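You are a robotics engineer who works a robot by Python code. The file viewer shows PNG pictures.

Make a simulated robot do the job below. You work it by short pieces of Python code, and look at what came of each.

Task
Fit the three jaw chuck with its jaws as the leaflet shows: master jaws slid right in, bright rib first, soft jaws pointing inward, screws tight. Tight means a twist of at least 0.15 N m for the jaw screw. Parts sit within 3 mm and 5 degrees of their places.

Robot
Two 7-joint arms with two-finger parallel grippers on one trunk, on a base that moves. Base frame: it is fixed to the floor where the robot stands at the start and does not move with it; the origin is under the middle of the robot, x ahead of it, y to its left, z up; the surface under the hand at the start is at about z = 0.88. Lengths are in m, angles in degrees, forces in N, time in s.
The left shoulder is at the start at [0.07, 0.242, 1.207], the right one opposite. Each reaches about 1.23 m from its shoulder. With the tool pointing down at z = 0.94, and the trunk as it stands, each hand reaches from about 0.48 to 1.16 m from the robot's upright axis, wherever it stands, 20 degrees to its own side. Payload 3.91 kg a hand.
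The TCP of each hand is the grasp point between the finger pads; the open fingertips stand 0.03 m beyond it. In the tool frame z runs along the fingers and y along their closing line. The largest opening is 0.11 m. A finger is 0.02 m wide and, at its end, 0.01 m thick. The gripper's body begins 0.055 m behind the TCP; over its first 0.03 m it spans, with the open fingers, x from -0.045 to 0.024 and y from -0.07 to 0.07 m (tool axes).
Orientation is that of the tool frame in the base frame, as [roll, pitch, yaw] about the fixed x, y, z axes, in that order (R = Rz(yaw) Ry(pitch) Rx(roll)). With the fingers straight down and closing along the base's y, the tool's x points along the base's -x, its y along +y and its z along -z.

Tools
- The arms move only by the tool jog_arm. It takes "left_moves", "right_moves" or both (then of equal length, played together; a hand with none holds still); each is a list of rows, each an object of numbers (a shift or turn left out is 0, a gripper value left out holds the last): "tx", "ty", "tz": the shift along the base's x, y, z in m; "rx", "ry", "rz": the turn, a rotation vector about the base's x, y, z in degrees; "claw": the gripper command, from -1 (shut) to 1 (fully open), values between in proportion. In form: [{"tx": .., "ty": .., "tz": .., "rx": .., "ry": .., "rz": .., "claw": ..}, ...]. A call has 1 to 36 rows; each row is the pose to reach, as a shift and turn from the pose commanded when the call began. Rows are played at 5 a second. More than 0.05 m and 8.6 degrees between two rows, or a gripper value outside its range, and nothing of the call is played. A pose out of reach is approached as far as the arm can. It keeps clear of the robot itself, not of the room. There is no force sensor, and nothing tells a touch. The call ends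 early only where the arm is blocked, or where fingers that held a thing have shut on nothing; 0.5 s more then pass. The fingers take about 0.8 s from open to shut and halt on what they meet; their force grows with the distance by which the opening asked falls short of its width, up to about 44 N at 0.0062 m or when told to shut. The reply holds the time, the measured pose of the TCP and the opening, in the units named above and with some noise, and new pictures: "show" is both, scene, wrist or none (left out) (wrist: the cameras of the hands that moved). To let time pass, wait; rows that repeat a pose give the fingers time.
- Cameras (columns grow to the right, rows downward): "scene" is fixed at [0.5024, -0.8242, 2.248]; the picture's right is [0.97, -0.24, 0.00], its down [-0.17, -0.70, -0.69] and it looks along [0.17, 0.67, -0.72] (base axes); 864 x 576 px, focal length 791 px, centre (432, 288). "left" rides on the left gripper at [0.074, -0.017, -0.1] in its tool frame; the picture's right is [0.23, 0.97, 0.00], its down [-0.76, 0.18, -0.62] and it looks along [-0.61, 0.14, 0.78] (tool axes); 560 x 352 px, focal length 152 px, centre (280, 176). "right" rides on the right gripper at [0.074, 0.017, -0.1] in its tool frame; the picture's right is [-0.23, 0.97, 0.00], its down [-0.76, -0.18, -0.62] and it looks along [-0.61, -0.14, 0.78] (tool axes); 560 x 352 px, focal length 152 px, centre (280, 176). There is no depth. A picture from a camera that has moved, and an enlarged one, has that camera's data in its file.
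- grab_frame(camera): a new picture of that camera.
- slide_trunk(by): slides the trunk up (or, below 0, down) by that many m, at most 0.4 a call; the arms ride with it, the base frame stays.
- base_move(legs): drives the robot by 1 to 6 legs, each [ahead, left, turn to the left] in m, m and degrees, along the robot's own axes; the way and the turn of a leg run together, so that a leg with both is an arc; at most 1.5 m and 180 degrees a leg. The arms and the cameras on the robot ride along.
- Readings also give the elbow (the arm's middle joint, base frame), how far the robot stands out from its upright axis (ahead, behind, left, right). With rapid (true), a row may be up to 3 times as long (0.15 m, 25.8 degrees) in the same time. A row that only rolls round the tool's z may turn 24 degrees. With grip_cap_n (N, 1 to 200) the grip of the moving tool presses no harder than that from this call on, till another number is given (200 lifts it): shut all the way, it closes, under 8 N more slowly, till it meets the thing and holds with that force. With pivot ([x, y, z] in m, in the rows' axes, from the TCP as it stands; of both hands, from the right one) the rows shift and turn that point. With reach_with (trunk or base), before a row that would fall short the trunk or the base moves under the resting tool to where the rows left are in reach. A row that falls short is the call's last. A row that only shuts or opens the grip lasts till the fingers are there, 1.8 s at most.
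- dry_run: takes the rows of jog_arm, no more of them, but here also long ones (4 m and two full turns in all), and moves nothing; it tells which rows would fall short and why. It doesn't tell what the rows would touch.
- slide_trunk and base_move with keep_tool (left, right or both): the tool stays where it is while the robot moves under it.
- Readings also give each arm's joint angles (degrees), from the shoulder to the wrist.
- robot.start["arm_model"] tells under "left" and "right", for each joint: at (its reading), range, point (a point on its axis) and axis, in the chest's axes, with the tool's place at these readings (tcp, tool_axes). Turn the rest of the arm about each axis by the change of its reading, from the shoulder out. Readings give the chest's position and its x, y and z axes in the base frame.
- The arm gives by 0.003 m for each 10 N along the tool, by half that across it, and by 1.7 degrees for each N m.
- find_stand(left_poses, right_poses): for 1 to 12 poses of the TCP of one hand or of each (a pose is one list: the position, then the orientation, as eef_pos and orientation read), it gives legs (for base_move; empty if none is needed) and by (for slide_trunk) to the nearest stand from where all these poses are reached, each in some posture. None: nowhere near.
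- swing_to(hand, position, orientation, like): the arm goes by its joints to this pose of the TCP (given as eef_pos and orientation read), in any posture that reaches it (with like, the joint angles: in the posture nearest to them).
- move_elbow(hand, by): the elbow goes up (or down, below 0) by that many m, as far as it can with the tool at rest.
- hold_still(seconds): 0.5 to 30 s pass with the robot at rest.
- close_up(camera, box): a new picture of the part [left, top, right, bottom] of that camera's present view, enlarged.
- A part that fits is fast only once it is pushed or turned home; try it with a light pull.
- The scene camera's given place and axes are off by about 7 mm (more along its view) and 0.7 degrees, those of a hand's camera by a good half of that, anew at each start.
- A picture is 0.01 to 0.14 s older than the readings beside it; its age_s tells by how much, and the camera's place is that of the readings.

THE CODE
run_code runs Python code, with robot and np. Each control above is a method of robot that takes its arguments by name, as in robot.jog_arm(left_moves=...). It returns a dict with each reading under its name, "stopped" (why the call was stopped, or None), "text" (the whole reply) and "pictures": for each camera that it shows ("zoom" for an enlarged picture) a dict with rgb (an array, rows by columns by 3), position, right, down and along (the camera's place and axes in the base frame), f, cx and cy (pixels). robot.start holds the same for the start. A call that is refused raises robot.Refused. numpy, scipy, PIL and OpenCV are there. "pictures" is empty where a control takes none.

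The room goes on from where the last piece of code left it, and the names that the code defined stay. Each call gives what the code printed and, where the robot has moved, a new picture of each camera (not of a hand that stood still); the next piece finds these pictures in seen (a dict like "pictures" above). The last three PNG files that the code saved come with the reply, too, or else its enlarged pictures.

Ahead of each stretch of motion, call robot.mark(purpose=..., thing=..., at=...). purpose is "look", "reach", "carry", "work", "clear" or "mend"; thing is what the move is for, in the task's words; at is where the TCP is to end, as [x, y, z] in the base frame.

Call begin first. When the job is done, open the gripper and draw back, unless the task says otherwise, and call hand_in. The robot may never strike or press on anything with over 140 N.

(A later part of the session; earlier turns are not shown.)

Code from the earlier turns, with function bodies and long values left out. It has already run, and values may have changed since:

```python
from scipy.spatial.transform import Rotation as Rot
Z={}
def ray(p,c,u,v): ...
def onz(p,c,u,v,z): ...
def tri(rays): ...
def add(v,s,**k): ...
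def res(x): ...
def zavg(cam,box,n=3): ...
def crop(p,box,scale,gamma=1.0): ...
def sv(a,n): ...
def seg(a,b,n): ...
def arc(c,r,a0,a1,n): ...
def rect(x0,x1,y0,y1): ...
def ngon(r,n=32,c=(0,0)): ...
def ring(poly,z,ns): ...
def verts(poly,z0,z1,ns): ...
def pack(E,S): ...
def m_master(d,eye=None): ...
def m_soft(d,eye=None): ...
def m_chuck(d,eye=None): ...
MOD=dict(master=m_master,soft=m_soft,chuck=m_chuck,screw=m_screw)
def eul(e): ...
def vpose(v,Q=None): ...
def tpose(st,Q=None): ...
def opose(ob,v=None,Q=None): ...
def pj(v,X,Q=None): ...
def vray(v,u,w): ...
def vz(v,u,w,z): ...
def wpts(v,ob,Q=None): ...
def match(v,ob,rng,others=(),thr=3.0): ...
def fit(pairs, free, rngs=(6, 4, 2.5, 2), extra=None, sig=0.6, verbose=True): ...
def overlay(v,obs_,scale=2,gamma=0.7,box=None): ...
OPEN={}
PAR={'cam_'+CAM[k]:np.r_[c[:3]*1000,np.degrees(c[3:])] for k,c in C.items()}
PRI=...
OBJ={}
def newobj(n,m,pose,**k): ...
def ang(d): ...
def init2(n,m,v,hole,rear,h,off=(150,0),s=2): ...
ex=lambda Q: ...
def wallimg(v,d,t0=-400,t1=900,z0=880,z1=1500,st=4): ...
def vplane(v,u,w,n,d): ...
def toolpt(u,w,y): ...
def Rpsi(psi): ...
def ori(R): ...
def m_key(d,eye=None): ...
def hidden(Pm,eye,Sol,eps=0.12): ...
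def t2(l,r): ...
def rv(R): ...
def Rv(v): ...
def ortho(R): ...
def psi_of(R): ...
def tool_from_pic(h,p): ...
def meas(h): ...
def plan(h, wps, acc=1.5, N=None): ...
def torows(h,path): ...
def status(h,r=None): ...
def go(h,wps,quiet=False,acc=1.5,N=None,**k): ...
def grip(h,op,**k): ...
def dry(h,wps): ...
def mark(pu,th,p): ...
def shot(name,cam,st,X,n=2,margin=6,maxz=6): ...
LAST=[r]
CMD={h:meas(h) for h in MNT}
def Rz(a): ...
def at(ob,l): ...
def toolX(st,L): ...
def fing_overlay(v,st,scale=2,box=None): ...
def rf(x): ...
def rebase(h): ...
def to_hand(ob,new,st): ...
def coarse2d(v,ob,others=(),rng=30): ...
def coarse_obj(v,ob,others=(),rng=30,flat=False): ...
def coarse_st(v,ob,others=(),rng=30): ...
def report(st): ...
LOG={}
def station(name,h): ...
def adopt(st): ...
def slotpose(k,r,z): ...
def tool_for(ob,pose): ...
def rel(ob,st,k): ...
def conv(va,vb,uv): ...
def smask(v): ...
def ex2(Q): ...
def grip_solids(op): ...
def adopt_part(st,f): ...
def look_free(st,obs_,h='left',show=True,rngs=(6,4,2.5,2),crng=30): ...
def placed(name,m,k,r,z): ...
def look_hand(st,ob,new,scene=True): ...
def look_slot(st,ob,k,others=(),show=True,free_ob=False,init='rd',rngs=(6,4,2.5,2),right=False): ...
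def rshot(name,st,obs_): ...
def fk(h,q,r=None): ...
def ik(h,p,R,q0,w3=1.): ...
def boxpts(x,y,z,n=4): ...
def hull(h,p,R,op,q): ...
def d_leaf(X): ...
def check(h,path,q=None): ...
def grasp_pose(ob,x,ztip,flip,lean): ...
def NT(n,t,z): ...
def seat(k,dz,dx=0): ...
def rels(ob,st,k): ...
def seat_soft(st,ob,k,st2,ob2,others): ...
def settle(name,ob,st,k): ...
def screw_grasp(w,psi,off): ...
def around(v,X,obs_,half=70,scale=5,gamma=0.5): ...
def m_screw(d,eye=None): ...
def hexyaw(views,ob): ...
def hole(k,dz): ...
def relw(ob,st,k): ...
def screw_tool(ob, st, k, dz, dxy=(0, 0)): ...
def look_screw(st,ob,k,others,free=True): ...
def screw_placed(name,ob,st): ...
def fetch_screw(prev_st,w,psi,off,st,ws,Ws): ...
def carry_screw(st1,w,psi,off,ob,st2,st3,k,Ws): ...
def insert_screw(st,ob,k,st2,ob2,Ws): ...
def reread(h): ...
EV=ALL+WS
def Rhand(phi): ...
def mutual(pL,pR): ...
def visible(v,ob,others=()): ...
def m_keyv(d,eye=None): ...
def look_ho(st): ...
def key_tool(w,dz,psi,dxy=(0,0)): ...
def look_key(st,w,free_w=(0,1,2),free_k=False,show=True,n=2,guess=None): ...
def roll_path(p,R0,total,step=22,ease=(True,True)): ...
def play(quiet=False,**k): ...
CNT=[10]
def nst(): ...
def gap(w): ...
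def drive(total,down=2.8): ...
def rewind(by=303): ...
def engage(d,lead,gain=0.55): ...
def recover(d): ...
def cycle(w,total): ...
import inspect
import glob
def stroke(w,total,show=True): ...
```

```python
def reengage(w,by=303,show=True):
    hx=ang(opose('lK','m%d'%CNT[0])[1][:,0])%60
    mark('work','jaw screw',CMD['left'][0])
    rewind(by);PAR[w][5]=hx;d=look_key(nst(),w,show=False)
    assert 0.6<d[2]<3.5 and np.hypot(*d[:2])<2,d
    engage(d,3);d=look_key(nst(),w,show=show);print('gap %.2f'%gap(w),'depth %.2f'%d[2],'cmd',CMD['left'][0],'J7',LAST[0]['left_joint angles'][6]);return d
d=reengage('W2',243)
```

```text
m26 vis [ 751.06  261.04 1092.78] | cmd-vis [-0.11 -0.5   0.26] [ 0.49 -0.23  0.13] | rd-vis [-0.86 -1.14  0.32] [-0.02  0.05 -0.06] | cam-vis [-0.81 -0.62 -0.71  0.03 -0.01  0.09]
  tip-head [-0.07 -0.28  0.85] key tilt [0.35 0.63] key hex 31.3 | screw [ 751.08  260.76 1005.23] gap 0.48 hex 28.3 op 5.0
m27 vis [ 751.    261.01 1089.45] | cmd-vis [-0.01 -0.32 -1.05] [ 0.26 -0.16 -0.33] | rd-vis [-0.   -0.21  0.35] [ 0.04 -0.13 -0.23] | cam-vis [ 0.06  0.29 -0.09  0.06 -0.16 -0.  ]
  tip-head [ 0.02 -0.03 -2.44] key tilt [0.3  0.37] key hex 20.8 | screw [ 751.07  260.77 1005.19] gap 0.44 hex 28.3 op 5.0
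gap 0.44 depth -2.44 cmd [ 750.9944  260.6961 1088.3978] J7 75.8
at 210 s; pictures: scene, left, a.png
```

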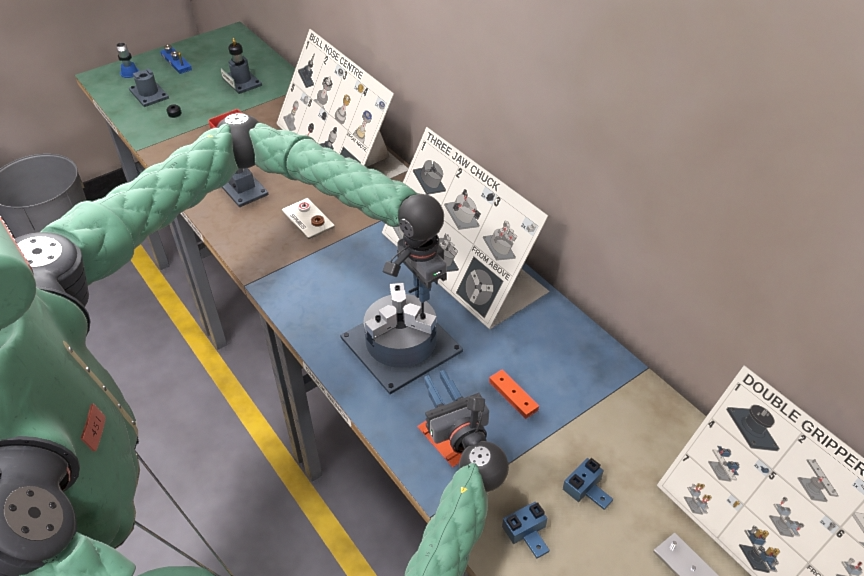

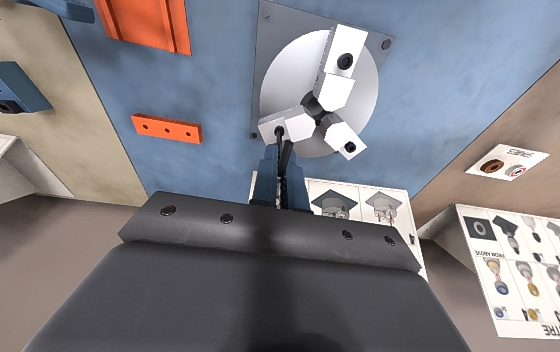

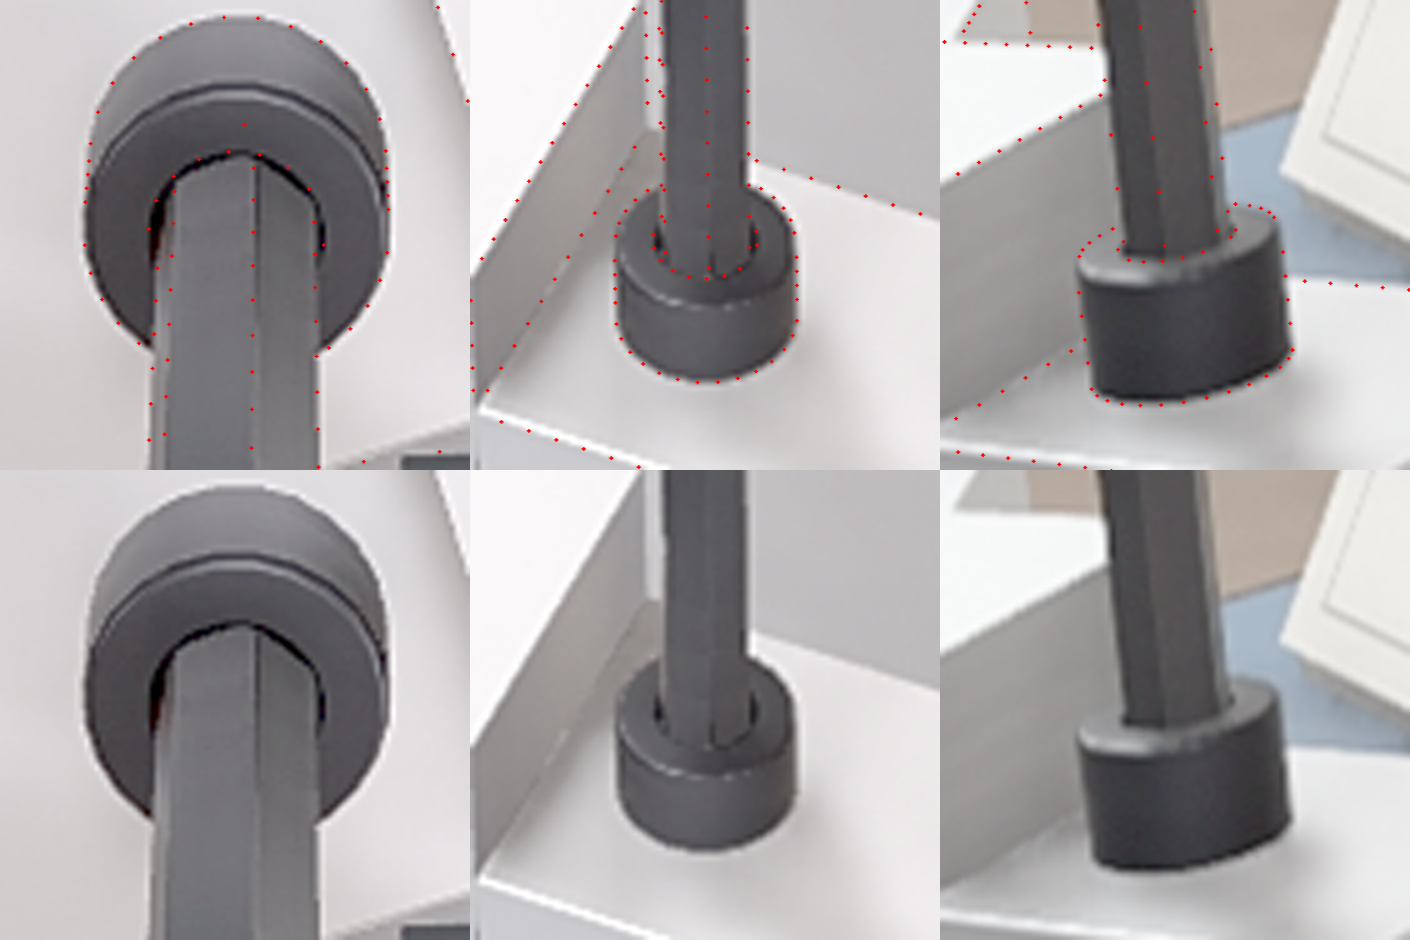

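```python
TW=[]
def psi_of(R): return (ang(R[:,0])-180+250)%360-250
def tstate(w,show=False):
    k0=PAR['lK'].copy();st=nst();d=look_key(st,w,free_k=True,show=show);l=LOG[st];t,R=tpose(st)
    c=psi_of(CMD['left'][1]);j=LAST[0]['left_joint angles']
    row=dict(st=st,cmd=c,lag_vis=rv(l['cmd'][1]@R.T)[2],lag_rd=rv(l['cmd'][1]@l['rd'][1].T)[2],j7=j[6]-c,op=OPEN[st],kyaw=PAR['lK'][5],kz=PAR['lK'][2],kx=PAR['lK'][0],gap=gap(w),depth=d[2]);TW.append(row)
    for r in TW[-8:]: print({k:(round(float(v),2) if k!='st' else v) for k,v in r.items()})
    return row
LK0=PAR['lK'].copy();print(LK0,PRI.get('lK'))
tstate('W2')
mark('work','jaw screw',CMD['left'][0]-[0,0,2.3]);drive(80,2.3)
tstate('W2',True)
```

```text
[-0.3441  0.0009 86.7044  0.0536  0.1752 -0.2289] None
n 3970 med px 0.23
st_m28 [-0.19 -0.29  0.17 -0.07  0.1  -0.02] sd [0.04 0.05 0.05 0.03 0.02 0.02]
st_m28r [ 0.1   0.95 -0.59  0.02 -0.02  0.05] sd [0.1  0.07 0.08 0.02 0.02 0.02]
W2 [ 751.08  260.78 1005.16    0.      0.     28.29] sd [0.03 0.04 0.04]
J2 [751.26 261.   970.1    0.     0.   142.54] sd [0.02 0.02 0.04]
lK [-0.55  0.07 87.02  0.03  0.19  0.03] sd [0.05 0.03 0.14 0.04 0.05 0.09]
m28 vis [ 750.87  261.02 1089.53] | cmd-vis [ 0.13 -0.32 -1.13] [ 0.28 -0.1  -0.3 ] | rd-vis [ 0.13 -0.22  0.27] [ 0.06 -0.07 -0.2 ] | cam-vis [ 0.19  0.29 -0.17  0.07 -0.1   0.02]
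  tip-head [ 0.13  0.07 -2.66] key tilt [0.26 0.37] key hex 20.5 | screw [ 751.08  260.78 1005.16] gap 0.42 hex 28.3 op 5.0
{'st': 'm28', 'cmd': 20.2, 'lag_vis': -0.3, 'lag_rd': -0.1, 'j7': 55.6, 'op': 5.0, 'kyaw': 0.03, 'kz': 87.02, 'kx': -0.55, 'gap': 0.42, 'depth': -2.66}
n 3518 med px 0.28
st_m29 [-0.7  -0.07 -0.25  0.06  0.05  0.05] sd [0.05 0.06 0.05 0.03 0.03 0.02]
st_m29r [-0.22  1.27 -0.7   0.01 -0.03 -0.03] sd [0.11 0.07 0.08 0.02 0.02 0.03]
W2 [ 751.63  260.96 1005.17    0.      0.     28.29] sd [0.03 0.04 0.03]
J2 [751.77 261.14 970.1    0.     0.   142.92] sd [0.02 0.03 0.05]
lK [-0.38  0.06 85.77  0.09 -0.16 -0.58] sd [0.11 0.05 0.67 0.09 0.21 0.24]
m29 vis [ 750.65  261.87 1087.71] | cmd-vis [ 0.35 -1.17 -1.61] [-0.3   0.05 -0.41] | rd-vis [0.95 0.23 0.19] [ 0.06  0.03 -0.21] | cam-vis [ 0.7   0.07  0.25 -0.06 -0.05 -0.05]
  tip-head [-0.66  1.06 -3.23] key tilt [-0.06 -0.11] key hex 1.2 | screw [ 751.63  260.96 1005.17] gap 0.42 hex 28.3 op 4.9
{'st': 'm28', 'cmd': 20.2, 'lag_vis': -0.3, 'lag_rd': -0.1, 'j7': 55.6, 'op': 5.0, 'kyaw': 0.03, 'kz': 87.02, 'kx': -0.55, 'gap': 0.42, 'depth': -2.66}
{'st': 'm29', 'cmd': -59.8, 'lag_vis': -0.41, 'lag_rd': -0.2, 'j7': 55.8, 'op': 4.9, 'kyaw': -0.58, 'kz': 85.77, 'kx': -0.38, 'gap': 0.42, 'depth': -3.23}
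at 211 s; pictures: scene, right, left, a.png
```

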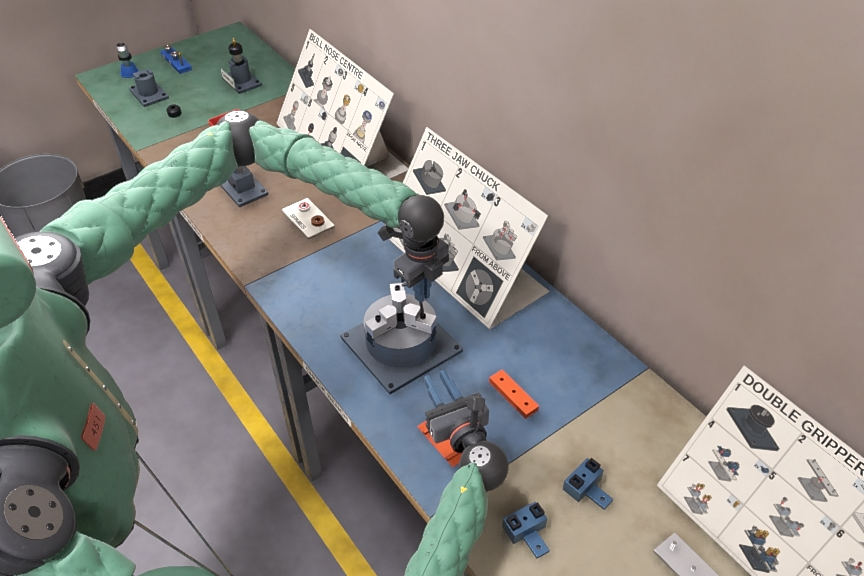

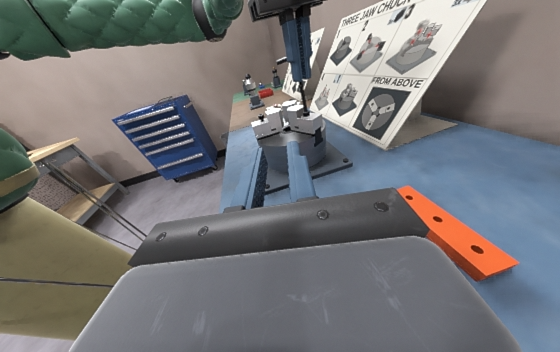

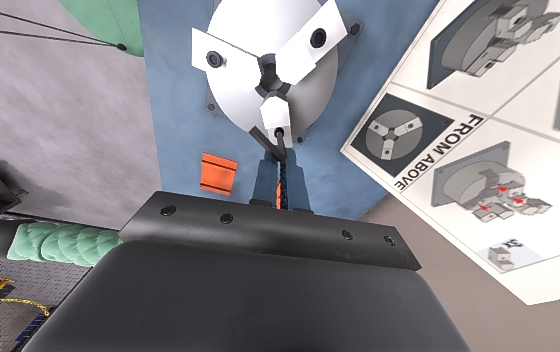

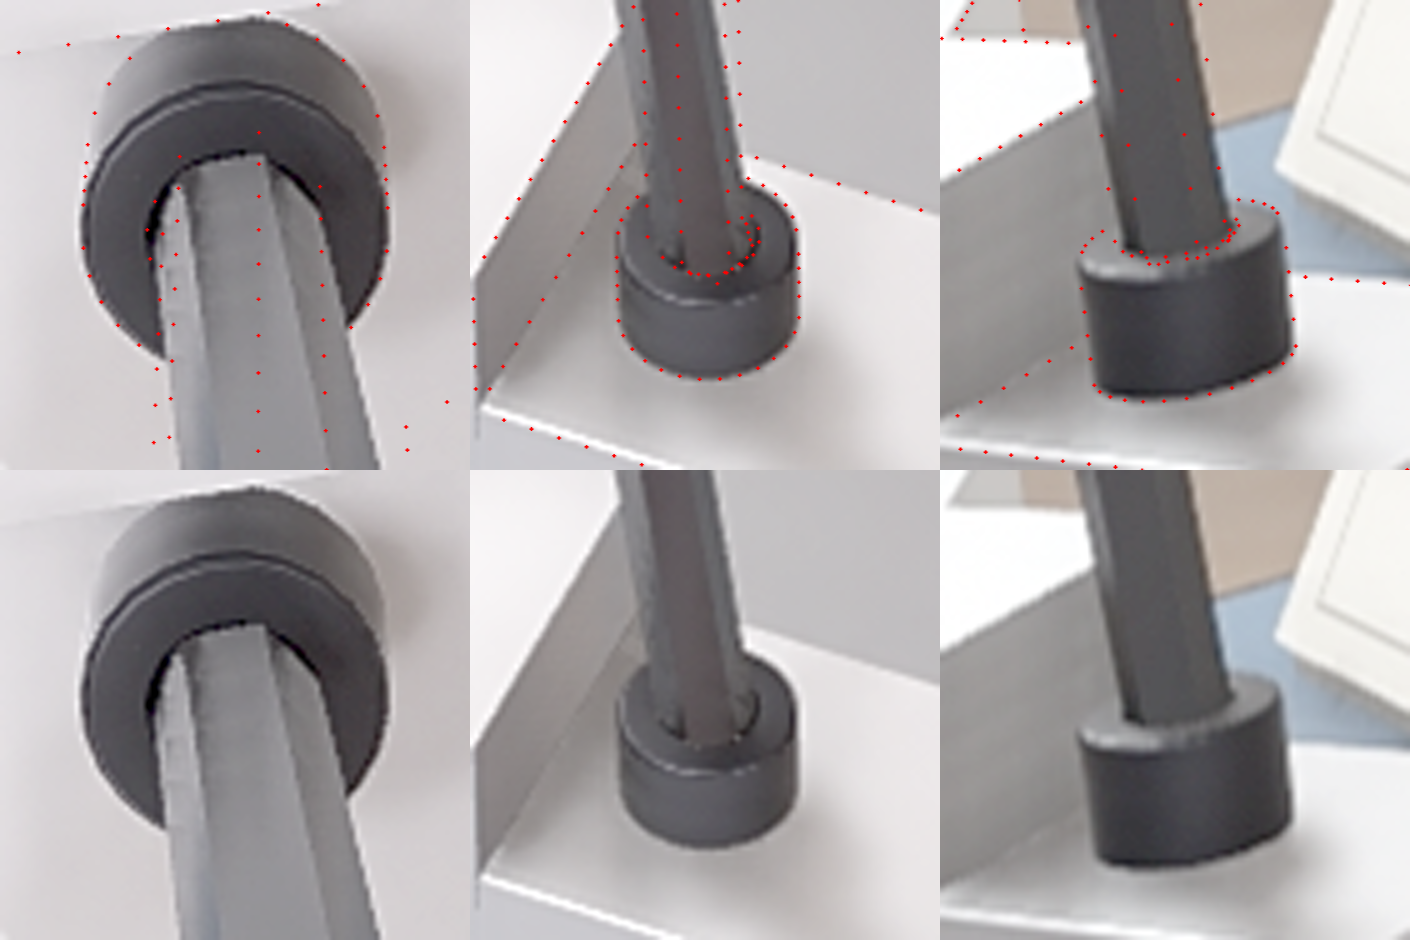

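```python
t,R=tpose('m29')
ims=[]
for v,X,r in (('m29_S',t-[0,0,30],150),('m29_Rch',t-[0,0,60],150)):
    print(Z[v].keys() if v=='m29_S' else '')
a=robot.close_up(camera='scene',box=[380,250,470,340])['pictures']['zoom']['rgb']
b=robot.close_up(camera='right',box=[240,0,370,130])['pictures']['zoom']['rgb']
c=robot.close_up(camera='left',box=[225,110,335,220])['pictures']['zoom']['rgb']
print(a.shape,b.shape,c.shape)
sv(a,'a.png');sv(b,'b.png');sv(c,'c.png')
print(LAST[0]['text'])
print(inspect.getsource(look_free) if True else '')
```

```text
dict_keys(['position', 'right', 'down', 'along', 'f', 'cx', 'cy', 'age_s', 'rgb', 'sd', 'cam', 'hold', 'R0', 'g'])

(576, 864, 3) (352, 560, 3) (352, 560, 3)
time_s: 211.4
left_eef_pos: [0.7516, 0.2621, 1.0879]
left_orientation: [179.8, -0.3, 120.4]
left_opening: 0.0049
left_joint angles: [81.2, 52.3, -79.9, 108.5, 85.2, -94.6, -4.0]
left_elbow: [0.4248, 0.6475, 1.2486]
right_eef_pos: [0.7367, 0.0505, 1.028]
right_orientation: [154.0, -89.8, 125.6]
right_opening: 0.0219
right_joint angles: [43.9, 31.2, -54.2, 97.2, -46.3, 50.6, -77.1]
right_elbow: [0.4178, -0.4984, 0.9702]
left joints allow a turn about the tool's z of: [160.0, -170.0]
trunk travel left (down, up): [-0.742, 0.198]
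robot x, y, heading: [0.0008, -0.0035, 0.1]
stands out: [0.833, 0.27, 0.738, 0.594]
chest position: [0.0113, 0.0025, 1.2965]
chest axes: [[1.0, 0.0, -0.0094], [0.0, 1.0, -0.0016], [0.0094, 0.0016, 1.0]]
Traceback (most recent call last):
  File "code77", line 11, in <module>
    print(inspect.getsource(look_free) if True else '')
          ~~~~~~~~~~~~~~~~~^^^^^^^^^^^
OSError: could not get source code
at 211 s; pictures: a.png, b.png, c.png
```

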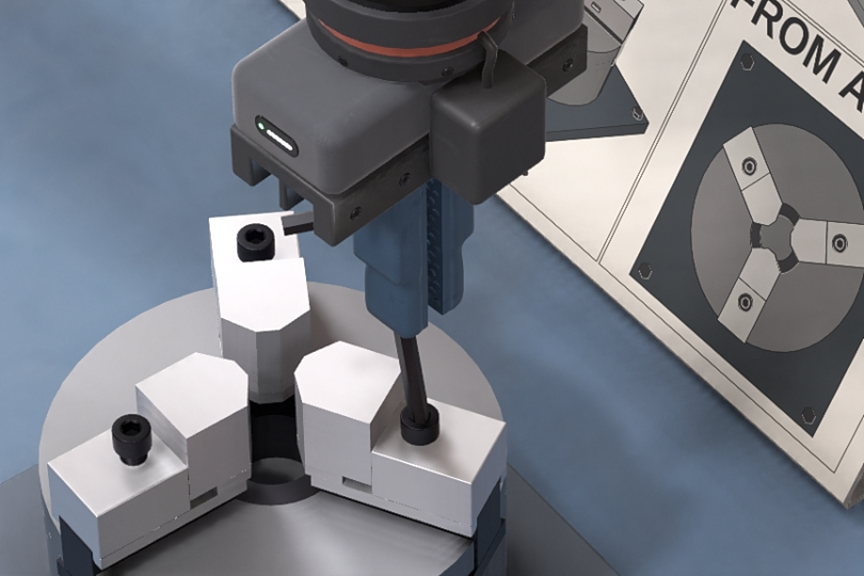

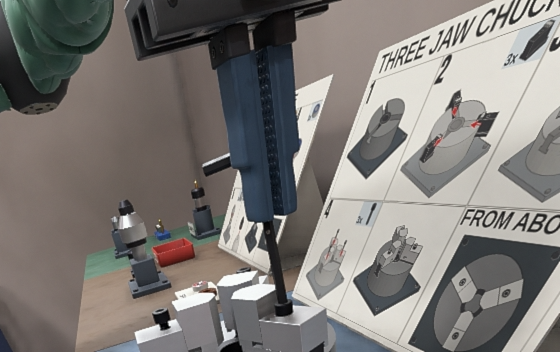

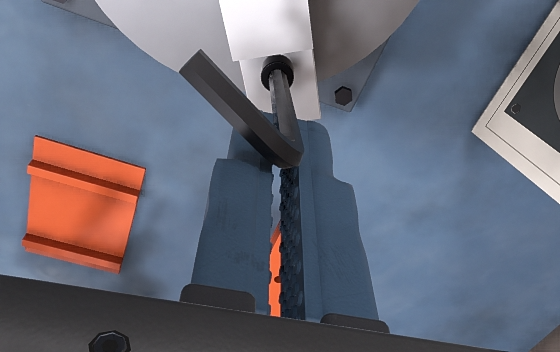

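```python
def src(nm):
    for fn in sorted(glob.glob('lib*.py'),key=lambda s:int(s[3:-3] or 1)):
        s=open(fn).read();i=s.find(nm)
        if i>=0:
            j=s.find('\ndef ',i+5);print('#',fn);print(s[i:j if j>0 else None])
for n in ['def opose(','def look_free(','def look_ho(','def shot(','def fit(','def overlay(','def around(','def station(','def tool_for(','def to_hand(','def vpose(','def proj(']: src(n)
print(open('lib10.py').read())
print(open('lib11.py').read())
```

```text
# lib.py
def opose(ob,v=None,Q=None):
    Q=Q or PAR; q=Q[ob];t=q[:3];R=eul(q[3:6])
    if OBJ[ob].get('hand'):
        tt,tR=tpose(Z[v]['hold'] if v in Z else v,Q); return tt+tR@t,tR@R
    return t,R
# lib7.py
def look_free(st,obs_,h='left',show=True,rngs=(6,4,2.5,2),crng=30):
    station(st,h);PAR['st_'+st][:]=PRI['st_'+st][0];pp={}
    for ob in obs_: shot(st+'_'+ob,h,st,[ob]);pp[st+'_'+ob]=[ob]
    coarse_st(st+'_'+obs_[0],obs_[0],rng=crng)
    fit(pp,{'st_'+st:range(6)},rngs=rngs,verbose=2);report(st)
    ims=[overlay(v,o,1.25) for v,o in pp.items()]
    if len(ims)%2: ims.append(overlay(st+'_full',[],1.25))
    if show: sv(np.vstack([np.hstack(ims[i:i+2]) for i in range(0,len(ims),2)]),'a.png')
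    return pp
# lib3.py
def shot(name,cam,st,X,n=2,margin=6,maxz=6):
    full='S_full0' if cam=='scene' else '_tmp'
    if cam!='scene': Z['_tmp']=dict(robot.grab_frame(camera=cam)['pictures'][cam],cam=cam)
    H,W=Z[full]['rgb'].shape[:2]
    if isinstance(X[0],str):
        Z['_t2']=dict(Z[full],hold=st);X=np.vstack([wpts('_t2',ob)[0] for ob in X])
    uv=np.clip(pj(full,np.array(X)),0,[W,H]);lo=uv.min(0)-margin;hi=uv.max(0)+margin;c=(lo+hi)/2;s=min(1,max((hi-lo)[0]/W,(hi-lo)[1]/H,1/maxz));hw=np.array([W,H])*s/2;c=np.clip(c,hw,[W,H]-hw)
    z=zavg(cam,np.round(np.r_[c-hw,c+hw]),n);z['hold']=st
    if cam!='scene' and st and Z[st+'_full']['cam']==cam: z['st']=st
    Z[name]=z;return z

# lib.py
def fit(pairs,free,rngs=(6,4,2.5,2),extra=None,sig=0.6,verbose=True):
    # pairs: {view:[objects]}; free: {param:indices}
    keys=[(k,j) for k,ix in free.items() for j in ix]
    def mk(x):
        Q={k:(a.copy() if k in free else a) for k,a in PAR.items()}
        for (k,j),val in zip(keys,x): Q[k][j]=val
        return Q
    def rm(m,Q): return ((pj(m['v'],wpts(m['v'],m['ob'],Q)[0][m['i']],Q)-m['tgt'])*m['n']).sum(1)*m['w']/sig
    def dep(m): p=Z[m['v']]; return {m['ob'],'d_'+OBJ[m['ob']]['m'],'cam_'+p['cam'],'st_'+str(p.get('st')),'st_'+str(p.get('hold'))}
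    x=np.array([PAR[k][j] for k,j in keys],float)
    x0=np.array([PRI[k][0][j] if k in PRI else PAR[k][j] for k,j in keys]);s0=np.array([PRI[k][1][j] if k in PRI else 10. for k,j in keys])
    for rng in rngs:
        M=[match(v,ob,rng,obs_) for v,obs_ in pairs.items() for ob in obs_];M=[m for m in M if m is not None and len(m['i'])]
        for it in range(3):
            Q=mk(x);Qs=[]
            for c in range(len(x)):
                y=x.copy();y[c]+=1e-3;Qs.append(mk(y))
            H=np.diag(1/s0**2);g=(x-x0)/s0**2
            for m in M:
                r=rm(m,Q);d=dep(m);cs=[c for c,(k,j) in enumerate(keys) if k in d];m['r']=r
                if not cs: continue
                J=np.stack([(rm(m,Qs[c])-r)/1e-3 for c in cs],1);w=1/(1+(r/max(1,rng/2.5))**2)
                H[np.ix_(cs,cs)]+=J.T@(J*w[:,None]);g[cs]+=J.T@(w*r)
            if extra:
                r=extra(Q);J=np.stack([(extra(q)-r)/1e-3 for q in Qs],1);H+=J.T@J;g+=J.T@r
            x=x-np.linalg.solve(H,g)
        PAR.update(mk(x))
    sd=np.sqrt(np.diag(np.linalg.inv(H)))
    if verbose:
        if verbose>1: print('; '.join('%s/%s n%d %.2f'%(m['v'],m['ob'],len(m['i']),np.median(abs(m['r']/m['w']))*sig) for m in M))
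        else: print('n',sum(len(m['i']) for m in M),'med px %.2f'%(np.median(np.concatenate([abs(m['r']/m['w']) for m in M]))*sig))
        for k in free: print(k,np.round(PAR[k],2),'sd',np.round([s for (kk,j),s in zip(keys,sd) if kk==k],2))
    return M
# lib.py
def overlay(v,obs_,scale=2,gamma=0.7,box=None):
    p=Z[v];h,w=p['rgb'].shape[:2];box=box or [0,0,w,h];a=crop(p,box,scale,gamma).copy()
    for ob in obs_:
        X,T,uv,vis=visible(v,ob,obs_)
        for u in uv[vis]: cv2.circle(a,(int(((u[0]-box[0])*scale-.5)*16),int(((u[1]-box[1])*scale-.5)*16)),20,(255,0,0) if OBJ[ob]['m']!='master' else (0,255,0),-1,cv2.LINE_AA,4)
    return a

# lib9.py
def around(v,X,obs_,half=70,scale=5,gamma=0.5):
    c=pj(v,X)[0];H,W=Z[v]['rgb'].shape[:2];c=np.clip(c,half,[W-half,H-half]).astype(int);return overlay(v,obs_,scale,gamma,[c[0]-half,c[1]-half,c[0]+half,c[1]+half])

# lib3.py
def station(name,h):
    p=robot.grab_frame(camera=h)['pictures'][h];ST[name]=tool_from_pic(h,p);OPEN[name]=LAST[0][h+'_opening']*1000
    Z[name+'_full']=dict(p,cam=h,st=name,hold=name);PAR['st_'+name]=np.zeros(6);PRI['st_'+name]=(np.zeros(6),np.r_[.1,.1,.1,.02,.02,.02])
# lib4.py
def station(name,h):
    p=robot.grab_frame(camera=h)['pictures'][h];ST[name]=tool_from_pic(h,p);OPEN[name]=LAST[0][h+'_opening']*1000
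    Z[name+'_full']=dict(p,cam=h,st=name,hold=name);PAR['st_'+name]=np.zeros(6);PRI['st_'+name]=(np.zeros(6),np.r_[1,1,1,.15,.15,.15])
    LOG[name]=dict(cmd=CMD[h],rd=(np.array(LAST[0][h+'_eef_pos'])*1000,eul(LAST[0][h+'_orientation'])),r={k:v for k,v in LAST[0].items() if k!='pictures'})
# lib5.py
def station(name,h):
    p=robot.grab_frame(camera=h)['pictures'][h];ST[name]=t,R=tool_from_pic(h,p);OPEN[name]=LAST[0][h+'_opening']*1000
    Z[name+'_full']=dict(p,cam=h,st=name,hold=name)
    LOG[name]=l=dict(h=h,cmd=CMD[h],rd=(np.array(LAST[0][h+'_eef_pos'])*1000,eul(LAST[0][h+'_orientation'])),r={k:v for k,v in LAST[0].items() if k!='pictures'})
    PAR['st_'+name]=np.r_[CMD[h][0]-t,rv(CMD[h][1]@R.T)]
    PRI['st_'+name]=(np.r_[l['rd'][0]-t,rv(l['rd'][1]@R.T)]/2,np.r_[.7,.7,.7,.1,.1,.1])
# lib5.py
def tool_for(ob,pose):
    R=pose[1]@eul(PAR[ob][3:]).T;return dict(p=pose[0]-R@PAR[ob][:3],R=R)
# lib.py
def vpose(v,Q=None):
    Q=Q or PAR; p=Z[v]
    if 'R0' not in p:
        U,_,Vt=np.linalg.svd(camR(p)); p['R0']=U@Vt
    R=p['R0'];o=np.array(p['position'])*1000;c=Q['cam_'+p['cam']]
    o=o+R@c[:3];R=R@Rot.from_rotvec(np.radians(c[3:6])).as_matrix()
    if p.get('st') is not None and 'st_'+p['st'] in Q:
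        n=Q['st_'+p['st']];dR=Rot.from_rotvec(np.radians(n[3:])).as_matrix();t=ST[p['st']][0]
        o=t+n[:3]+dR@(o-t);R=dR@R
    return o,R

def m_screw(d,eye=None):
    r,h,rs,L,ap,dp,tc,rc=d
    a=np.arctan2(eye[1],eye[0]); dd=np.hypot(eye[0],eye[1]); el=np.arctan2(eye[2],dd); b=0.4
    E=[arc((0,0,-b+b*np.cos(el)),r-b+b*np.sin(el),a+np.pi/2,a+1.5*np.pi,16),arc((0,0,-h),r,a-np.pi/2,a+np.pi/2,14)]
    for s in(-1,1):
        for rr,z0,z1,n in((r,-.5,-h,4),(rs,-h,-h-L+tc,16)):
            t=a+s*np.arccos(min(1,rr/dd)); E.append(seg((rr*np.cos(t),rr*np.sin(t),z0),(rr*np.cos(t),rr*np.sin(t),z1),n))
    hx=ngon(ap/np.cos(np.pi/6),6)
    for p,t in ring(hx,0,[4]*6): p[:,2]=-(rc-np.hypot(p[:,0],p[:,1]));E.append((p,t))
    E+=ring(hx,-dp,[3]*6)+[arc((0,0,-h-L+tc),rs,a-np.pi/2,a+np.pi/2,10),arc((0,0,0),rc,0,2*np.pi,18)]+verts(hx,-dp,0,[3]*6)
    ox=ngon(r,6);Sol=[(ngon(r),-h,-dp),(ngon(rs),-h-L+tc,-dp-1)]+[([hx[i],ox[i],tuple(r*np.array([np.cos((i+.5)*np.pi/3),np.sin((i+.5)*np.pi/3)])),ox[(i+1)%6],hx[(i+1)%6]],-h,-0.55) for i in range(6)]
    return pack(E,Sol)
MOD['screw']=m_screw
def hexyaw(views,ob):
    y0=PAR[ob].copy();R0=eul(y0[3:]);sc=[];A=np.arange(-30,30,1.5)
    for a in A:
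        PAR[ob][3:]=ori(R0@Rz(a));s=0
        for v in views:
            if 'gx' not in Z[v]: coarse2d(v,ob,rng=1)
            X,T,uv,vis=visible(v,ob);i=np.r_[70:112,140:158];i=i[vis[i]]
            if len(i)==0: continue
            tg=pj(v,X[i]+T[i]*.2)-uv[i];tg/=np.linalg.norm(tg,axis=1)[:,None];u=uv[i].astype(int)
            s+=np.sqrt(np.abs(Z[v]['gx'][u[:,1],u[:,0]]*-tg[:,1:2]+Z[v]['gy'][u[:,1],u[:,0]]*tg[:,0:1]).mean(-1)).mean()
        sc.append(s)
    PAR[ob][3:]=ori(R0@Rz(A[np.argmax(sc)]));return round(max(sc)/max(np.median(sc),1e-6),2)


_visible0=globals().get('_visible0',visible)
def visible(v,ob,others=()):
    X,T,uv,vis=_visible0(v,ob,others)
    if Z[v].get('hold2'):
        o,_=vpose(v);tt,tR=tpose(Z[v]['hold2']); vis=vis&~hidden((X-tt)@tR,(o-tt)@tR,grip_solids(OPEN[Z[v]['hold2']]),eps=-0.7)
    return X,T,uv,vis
at 211 s; pictures: none, as the robot has not moved
```

```python
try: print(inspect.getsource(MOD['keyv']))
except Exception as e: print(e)
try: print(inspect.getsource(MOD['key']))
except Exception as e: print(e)
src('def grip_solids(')
print({k:PAR[k] for k in PAR if k.startswith('d_key')},OBJ['lK'],LK0)
st='m29';t,R=tpose(st);c=PAR['W2'][:3]
Xs=[c,t+R@[45,0,-25],t+R@[20,-45,-25],t+R@[-10,15,-25]]
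shot(st+'_k','left',st,Xs,3);z=shot(st+'_Rk','right',st,Xs,3);z['st']=st+'r';z['hold2']=st+'r'
PAR['lK'][:]=LK0
sv(np.vstack([overlay(st+'_k',['lK'],2,0.5),overlay(st+'_Rk',['lK'],2,0.5)]),'a.png')
sv(np.hstack([overlay('m28_full',['lK'],6,0.5,[230,110,330,220]),overlay('m28_full',[],6,0.5,[230,110,330,220])]),'b.png')
```

```text
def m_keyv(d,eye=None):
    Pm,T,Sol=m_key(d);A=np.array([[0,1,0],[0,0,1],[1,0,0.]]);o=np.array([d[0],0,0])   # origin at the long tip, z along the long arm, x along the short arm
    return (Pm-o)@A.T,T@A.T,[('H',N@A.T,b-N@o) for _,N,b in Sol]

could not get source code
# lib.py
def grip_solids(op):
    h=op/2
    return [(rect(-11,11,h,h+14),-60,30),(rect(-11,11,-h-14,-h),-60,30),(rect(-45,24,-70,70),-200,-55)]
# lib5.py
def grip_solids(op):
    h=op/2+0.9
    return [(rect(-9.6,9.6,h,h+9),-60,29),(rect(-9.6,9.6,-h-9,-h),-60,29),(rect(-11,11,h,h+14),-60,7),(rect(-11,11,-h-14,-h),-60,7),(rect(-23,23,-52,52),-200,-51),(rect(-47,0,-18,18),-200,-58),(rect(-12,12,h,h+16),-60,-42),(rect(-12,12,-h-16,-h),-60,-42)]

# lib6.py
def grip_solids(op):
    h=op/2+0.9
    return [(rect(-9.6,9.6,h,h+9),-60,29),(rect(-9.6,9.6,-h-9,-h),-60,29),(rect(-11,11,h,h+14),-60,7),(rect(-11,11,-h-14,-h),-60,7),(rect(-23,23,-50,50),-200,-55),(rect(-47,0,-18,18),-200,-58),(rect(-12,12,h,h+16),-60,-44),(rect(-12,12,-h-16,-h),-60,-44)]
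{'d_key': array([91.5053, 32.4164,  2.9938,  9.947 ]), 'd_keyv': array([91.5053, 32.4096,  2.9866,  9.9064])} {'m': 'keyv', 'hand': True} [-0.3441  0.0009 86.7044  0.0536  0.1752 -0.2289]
at 211 s; pictures: a.png, b.png
```

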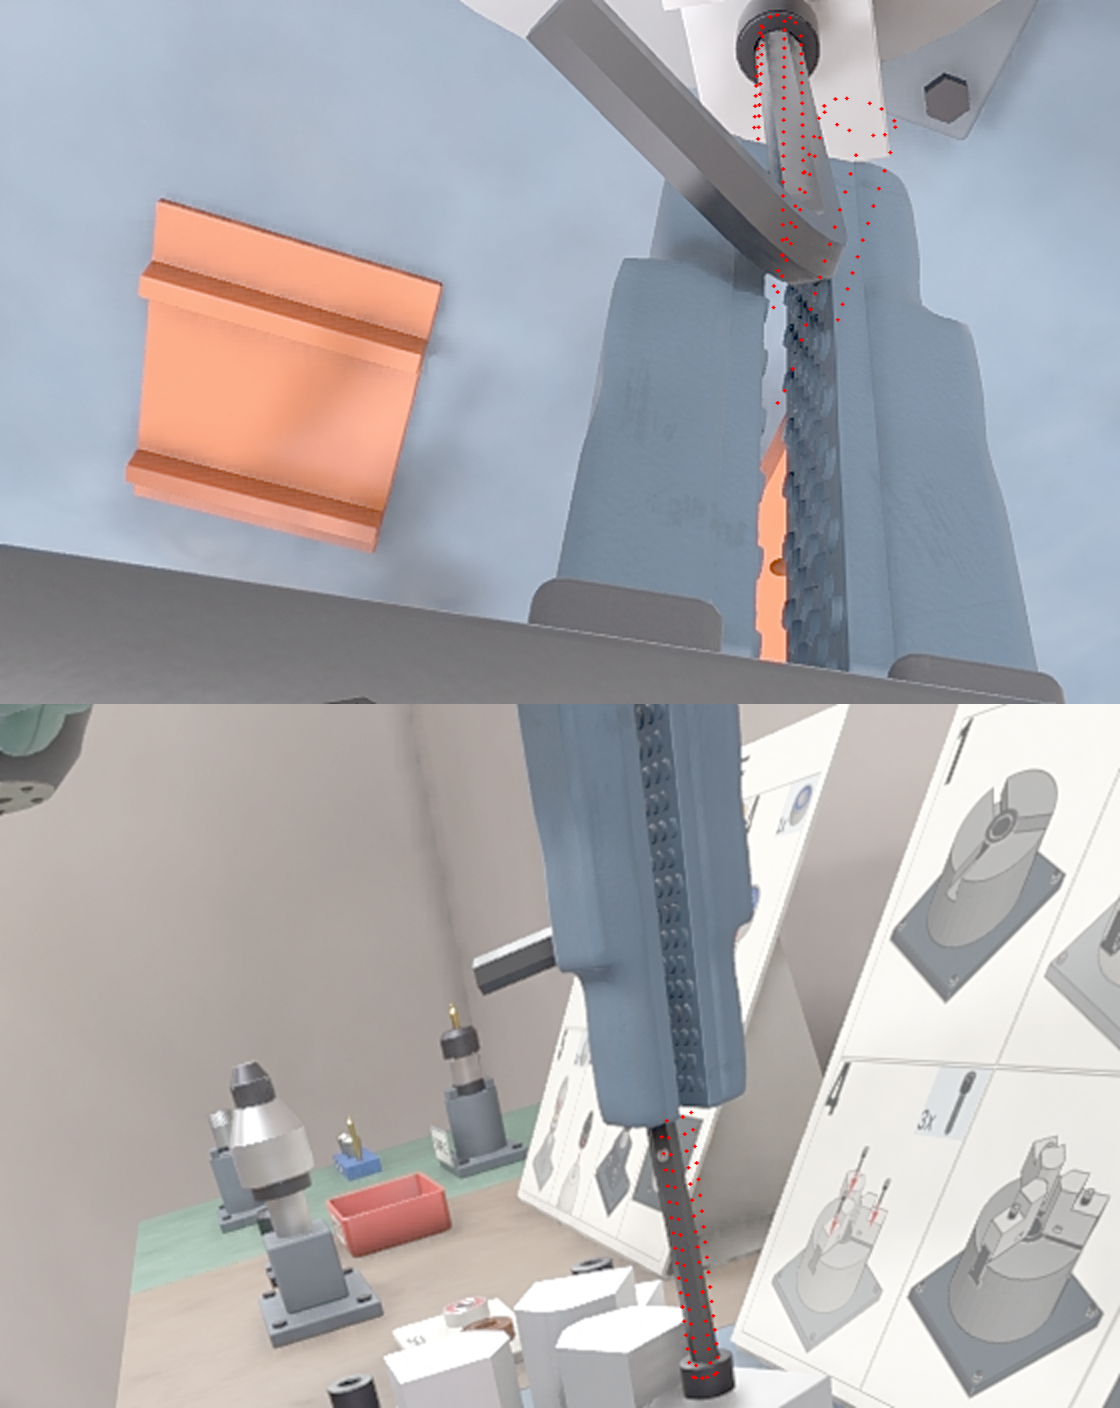

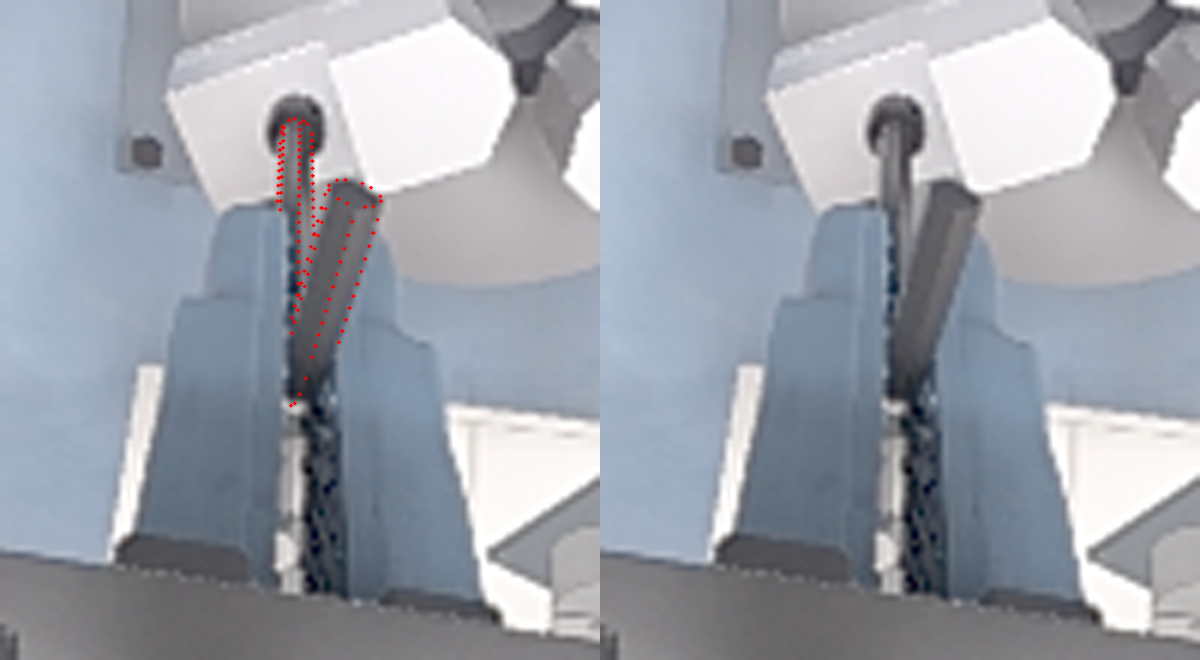

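```python
st='m29'
def Ry(a): return Rot.from_euler('y',a,degrees=True).as_matrix()
def Rx(a): return Rot.from_euler('x',a,degrees=True).as_matrix()
# point correspondences: short arm tip in left and right zoom; head centre
from scipy.optimize import least_squares
t,R=tpose(st);hc=R.T@(PAR['W2'][:3]-t);print('head in tool',hc)
def mkK(x):
    Rk=Ry(x[0])@Rx(x[1])@Rz(x[2]);p=hc+Rk[:,2]*x[3];return p,Rk
def res(x):
    p,Rk=mkK(x);tip=t+R@(p+Rk@[32.4,0,-91.5])
    return np.r_[pj(st+'_k',tip[None])[0]-np.array([555,18])/2,pj(st+'_Rk',tip[None])[0]-np.array([476,976-704])/2,x[1]*2,(x[3]-4.5)*1]
s=least_squares(res,[-7,0,-60,4.5]);print(s.x,s.fun)
p,Rk=mkK(s.x);PAR['lK'][:]=np.r_[p,ori(Rk)]
L=EV+['lK'];pp={st+s_:L for s_ in('_h','_ch','_S','_R','_Rch','_k','_Rk')}
fit(pp,{'st_'+st:range(6),'st_'+st+'r':range(6),'W2':[0,1,2],'J2':[0,1,5],'lK':range(6)},rngs=(6,4,2.5,2),verbose=1)
Rk=eul(PAR['lK'][3:]);pk=PAR['lK'][:3]
for s_ in (0,4.5,57,66,76,82,91.5): print(s_,np.round(pk-Rk[:,2]*s_,2))
print('short tip',pk+Rk@[32.4,0,-91.5]);report(st)
tk,RK=opose('lK',st);print('tip-head',tk-PAR['W2'][:3],'axis up',-RK[:,2],'short dir',ang(RK[:,0]))
sv(np.vstack([overlay(st+'_k',['lK'],2,0.5),overlay(st+'_Rk',['lK'],2,0.5)]),'a.png')
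X=PAR['W2'][:3];sv(np.vstack([np.hstack([around(st+s_,X,o,47,5) for s_ in('_h','_S','_R')]) for o in(L,[])]),'b.png')
rel('J2',None,2)
```

```text
head in tool [-1.6133  0.0996 82.5359]
[ -9.9507  -0.     -53.0801   3.0431] [-0.5547 -0.2371  2.0328  0.0806 -0.     -1.4569]
n 4462 med px 0.23
st_m29 [-0.61 -0.07 -0.32  0.06  0.1   0.06] sd [0.04 0.05 0.05 0.03 0.02 0.02]
st_m29r [-0.11  1.18 -0.61 -0.   -0.03 -0.01] sd [0.1  0.07 0.08 0.02 0.01 0.02]
W2 [ 751.65  260.96 1005.16    0.      0.     28.29] sd [0.03 0.04 0.03]
J2 [751.78 261.15 970.1    0.     0.   142.92] sd [0.02 0.02 0.04]
lK [ -1.9    0.11  85.47   9.04  -5.94 -55.29] sd [0.04 0.02 0.06 0.03 0.03 0.05]
0 [-1.9   0.11 85.47]
4.5 [-1.05  0.13 81.05]
57 [ 8.78  0.42 29.48]
66 [10.47  0.46 20.64]
76 [12.34  0.52 10.82]
82 [13.47  0.55  4.93]
91.5 [15.25  0.6  -4.4 ]
short tip [ 33.5963 -25.8889  -1.0501]
m29 vis [ 750.74  261.87 1087.64] | cmd-vis [ 0.26 -1.17 -1.54] [-0.3   0.01 -0.42] | rd-vis [0.86 0.23 0.26] [ 0.06 -0.01 -0.22] | cam-vis [ 0.61  0.07  0.32 -0.06 -0.1  -0.06]
tip-head [ 0.1542 -0.2183 -3.0004] axis up [-0.0909  0.1588  0.9831] short dir 175.8810015930361
J2 slot 2 r 55.15 lat -0.48 z 6.81 rot [0.   0.   0.13]
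at 211 s; pictures: a.png, b.png
```

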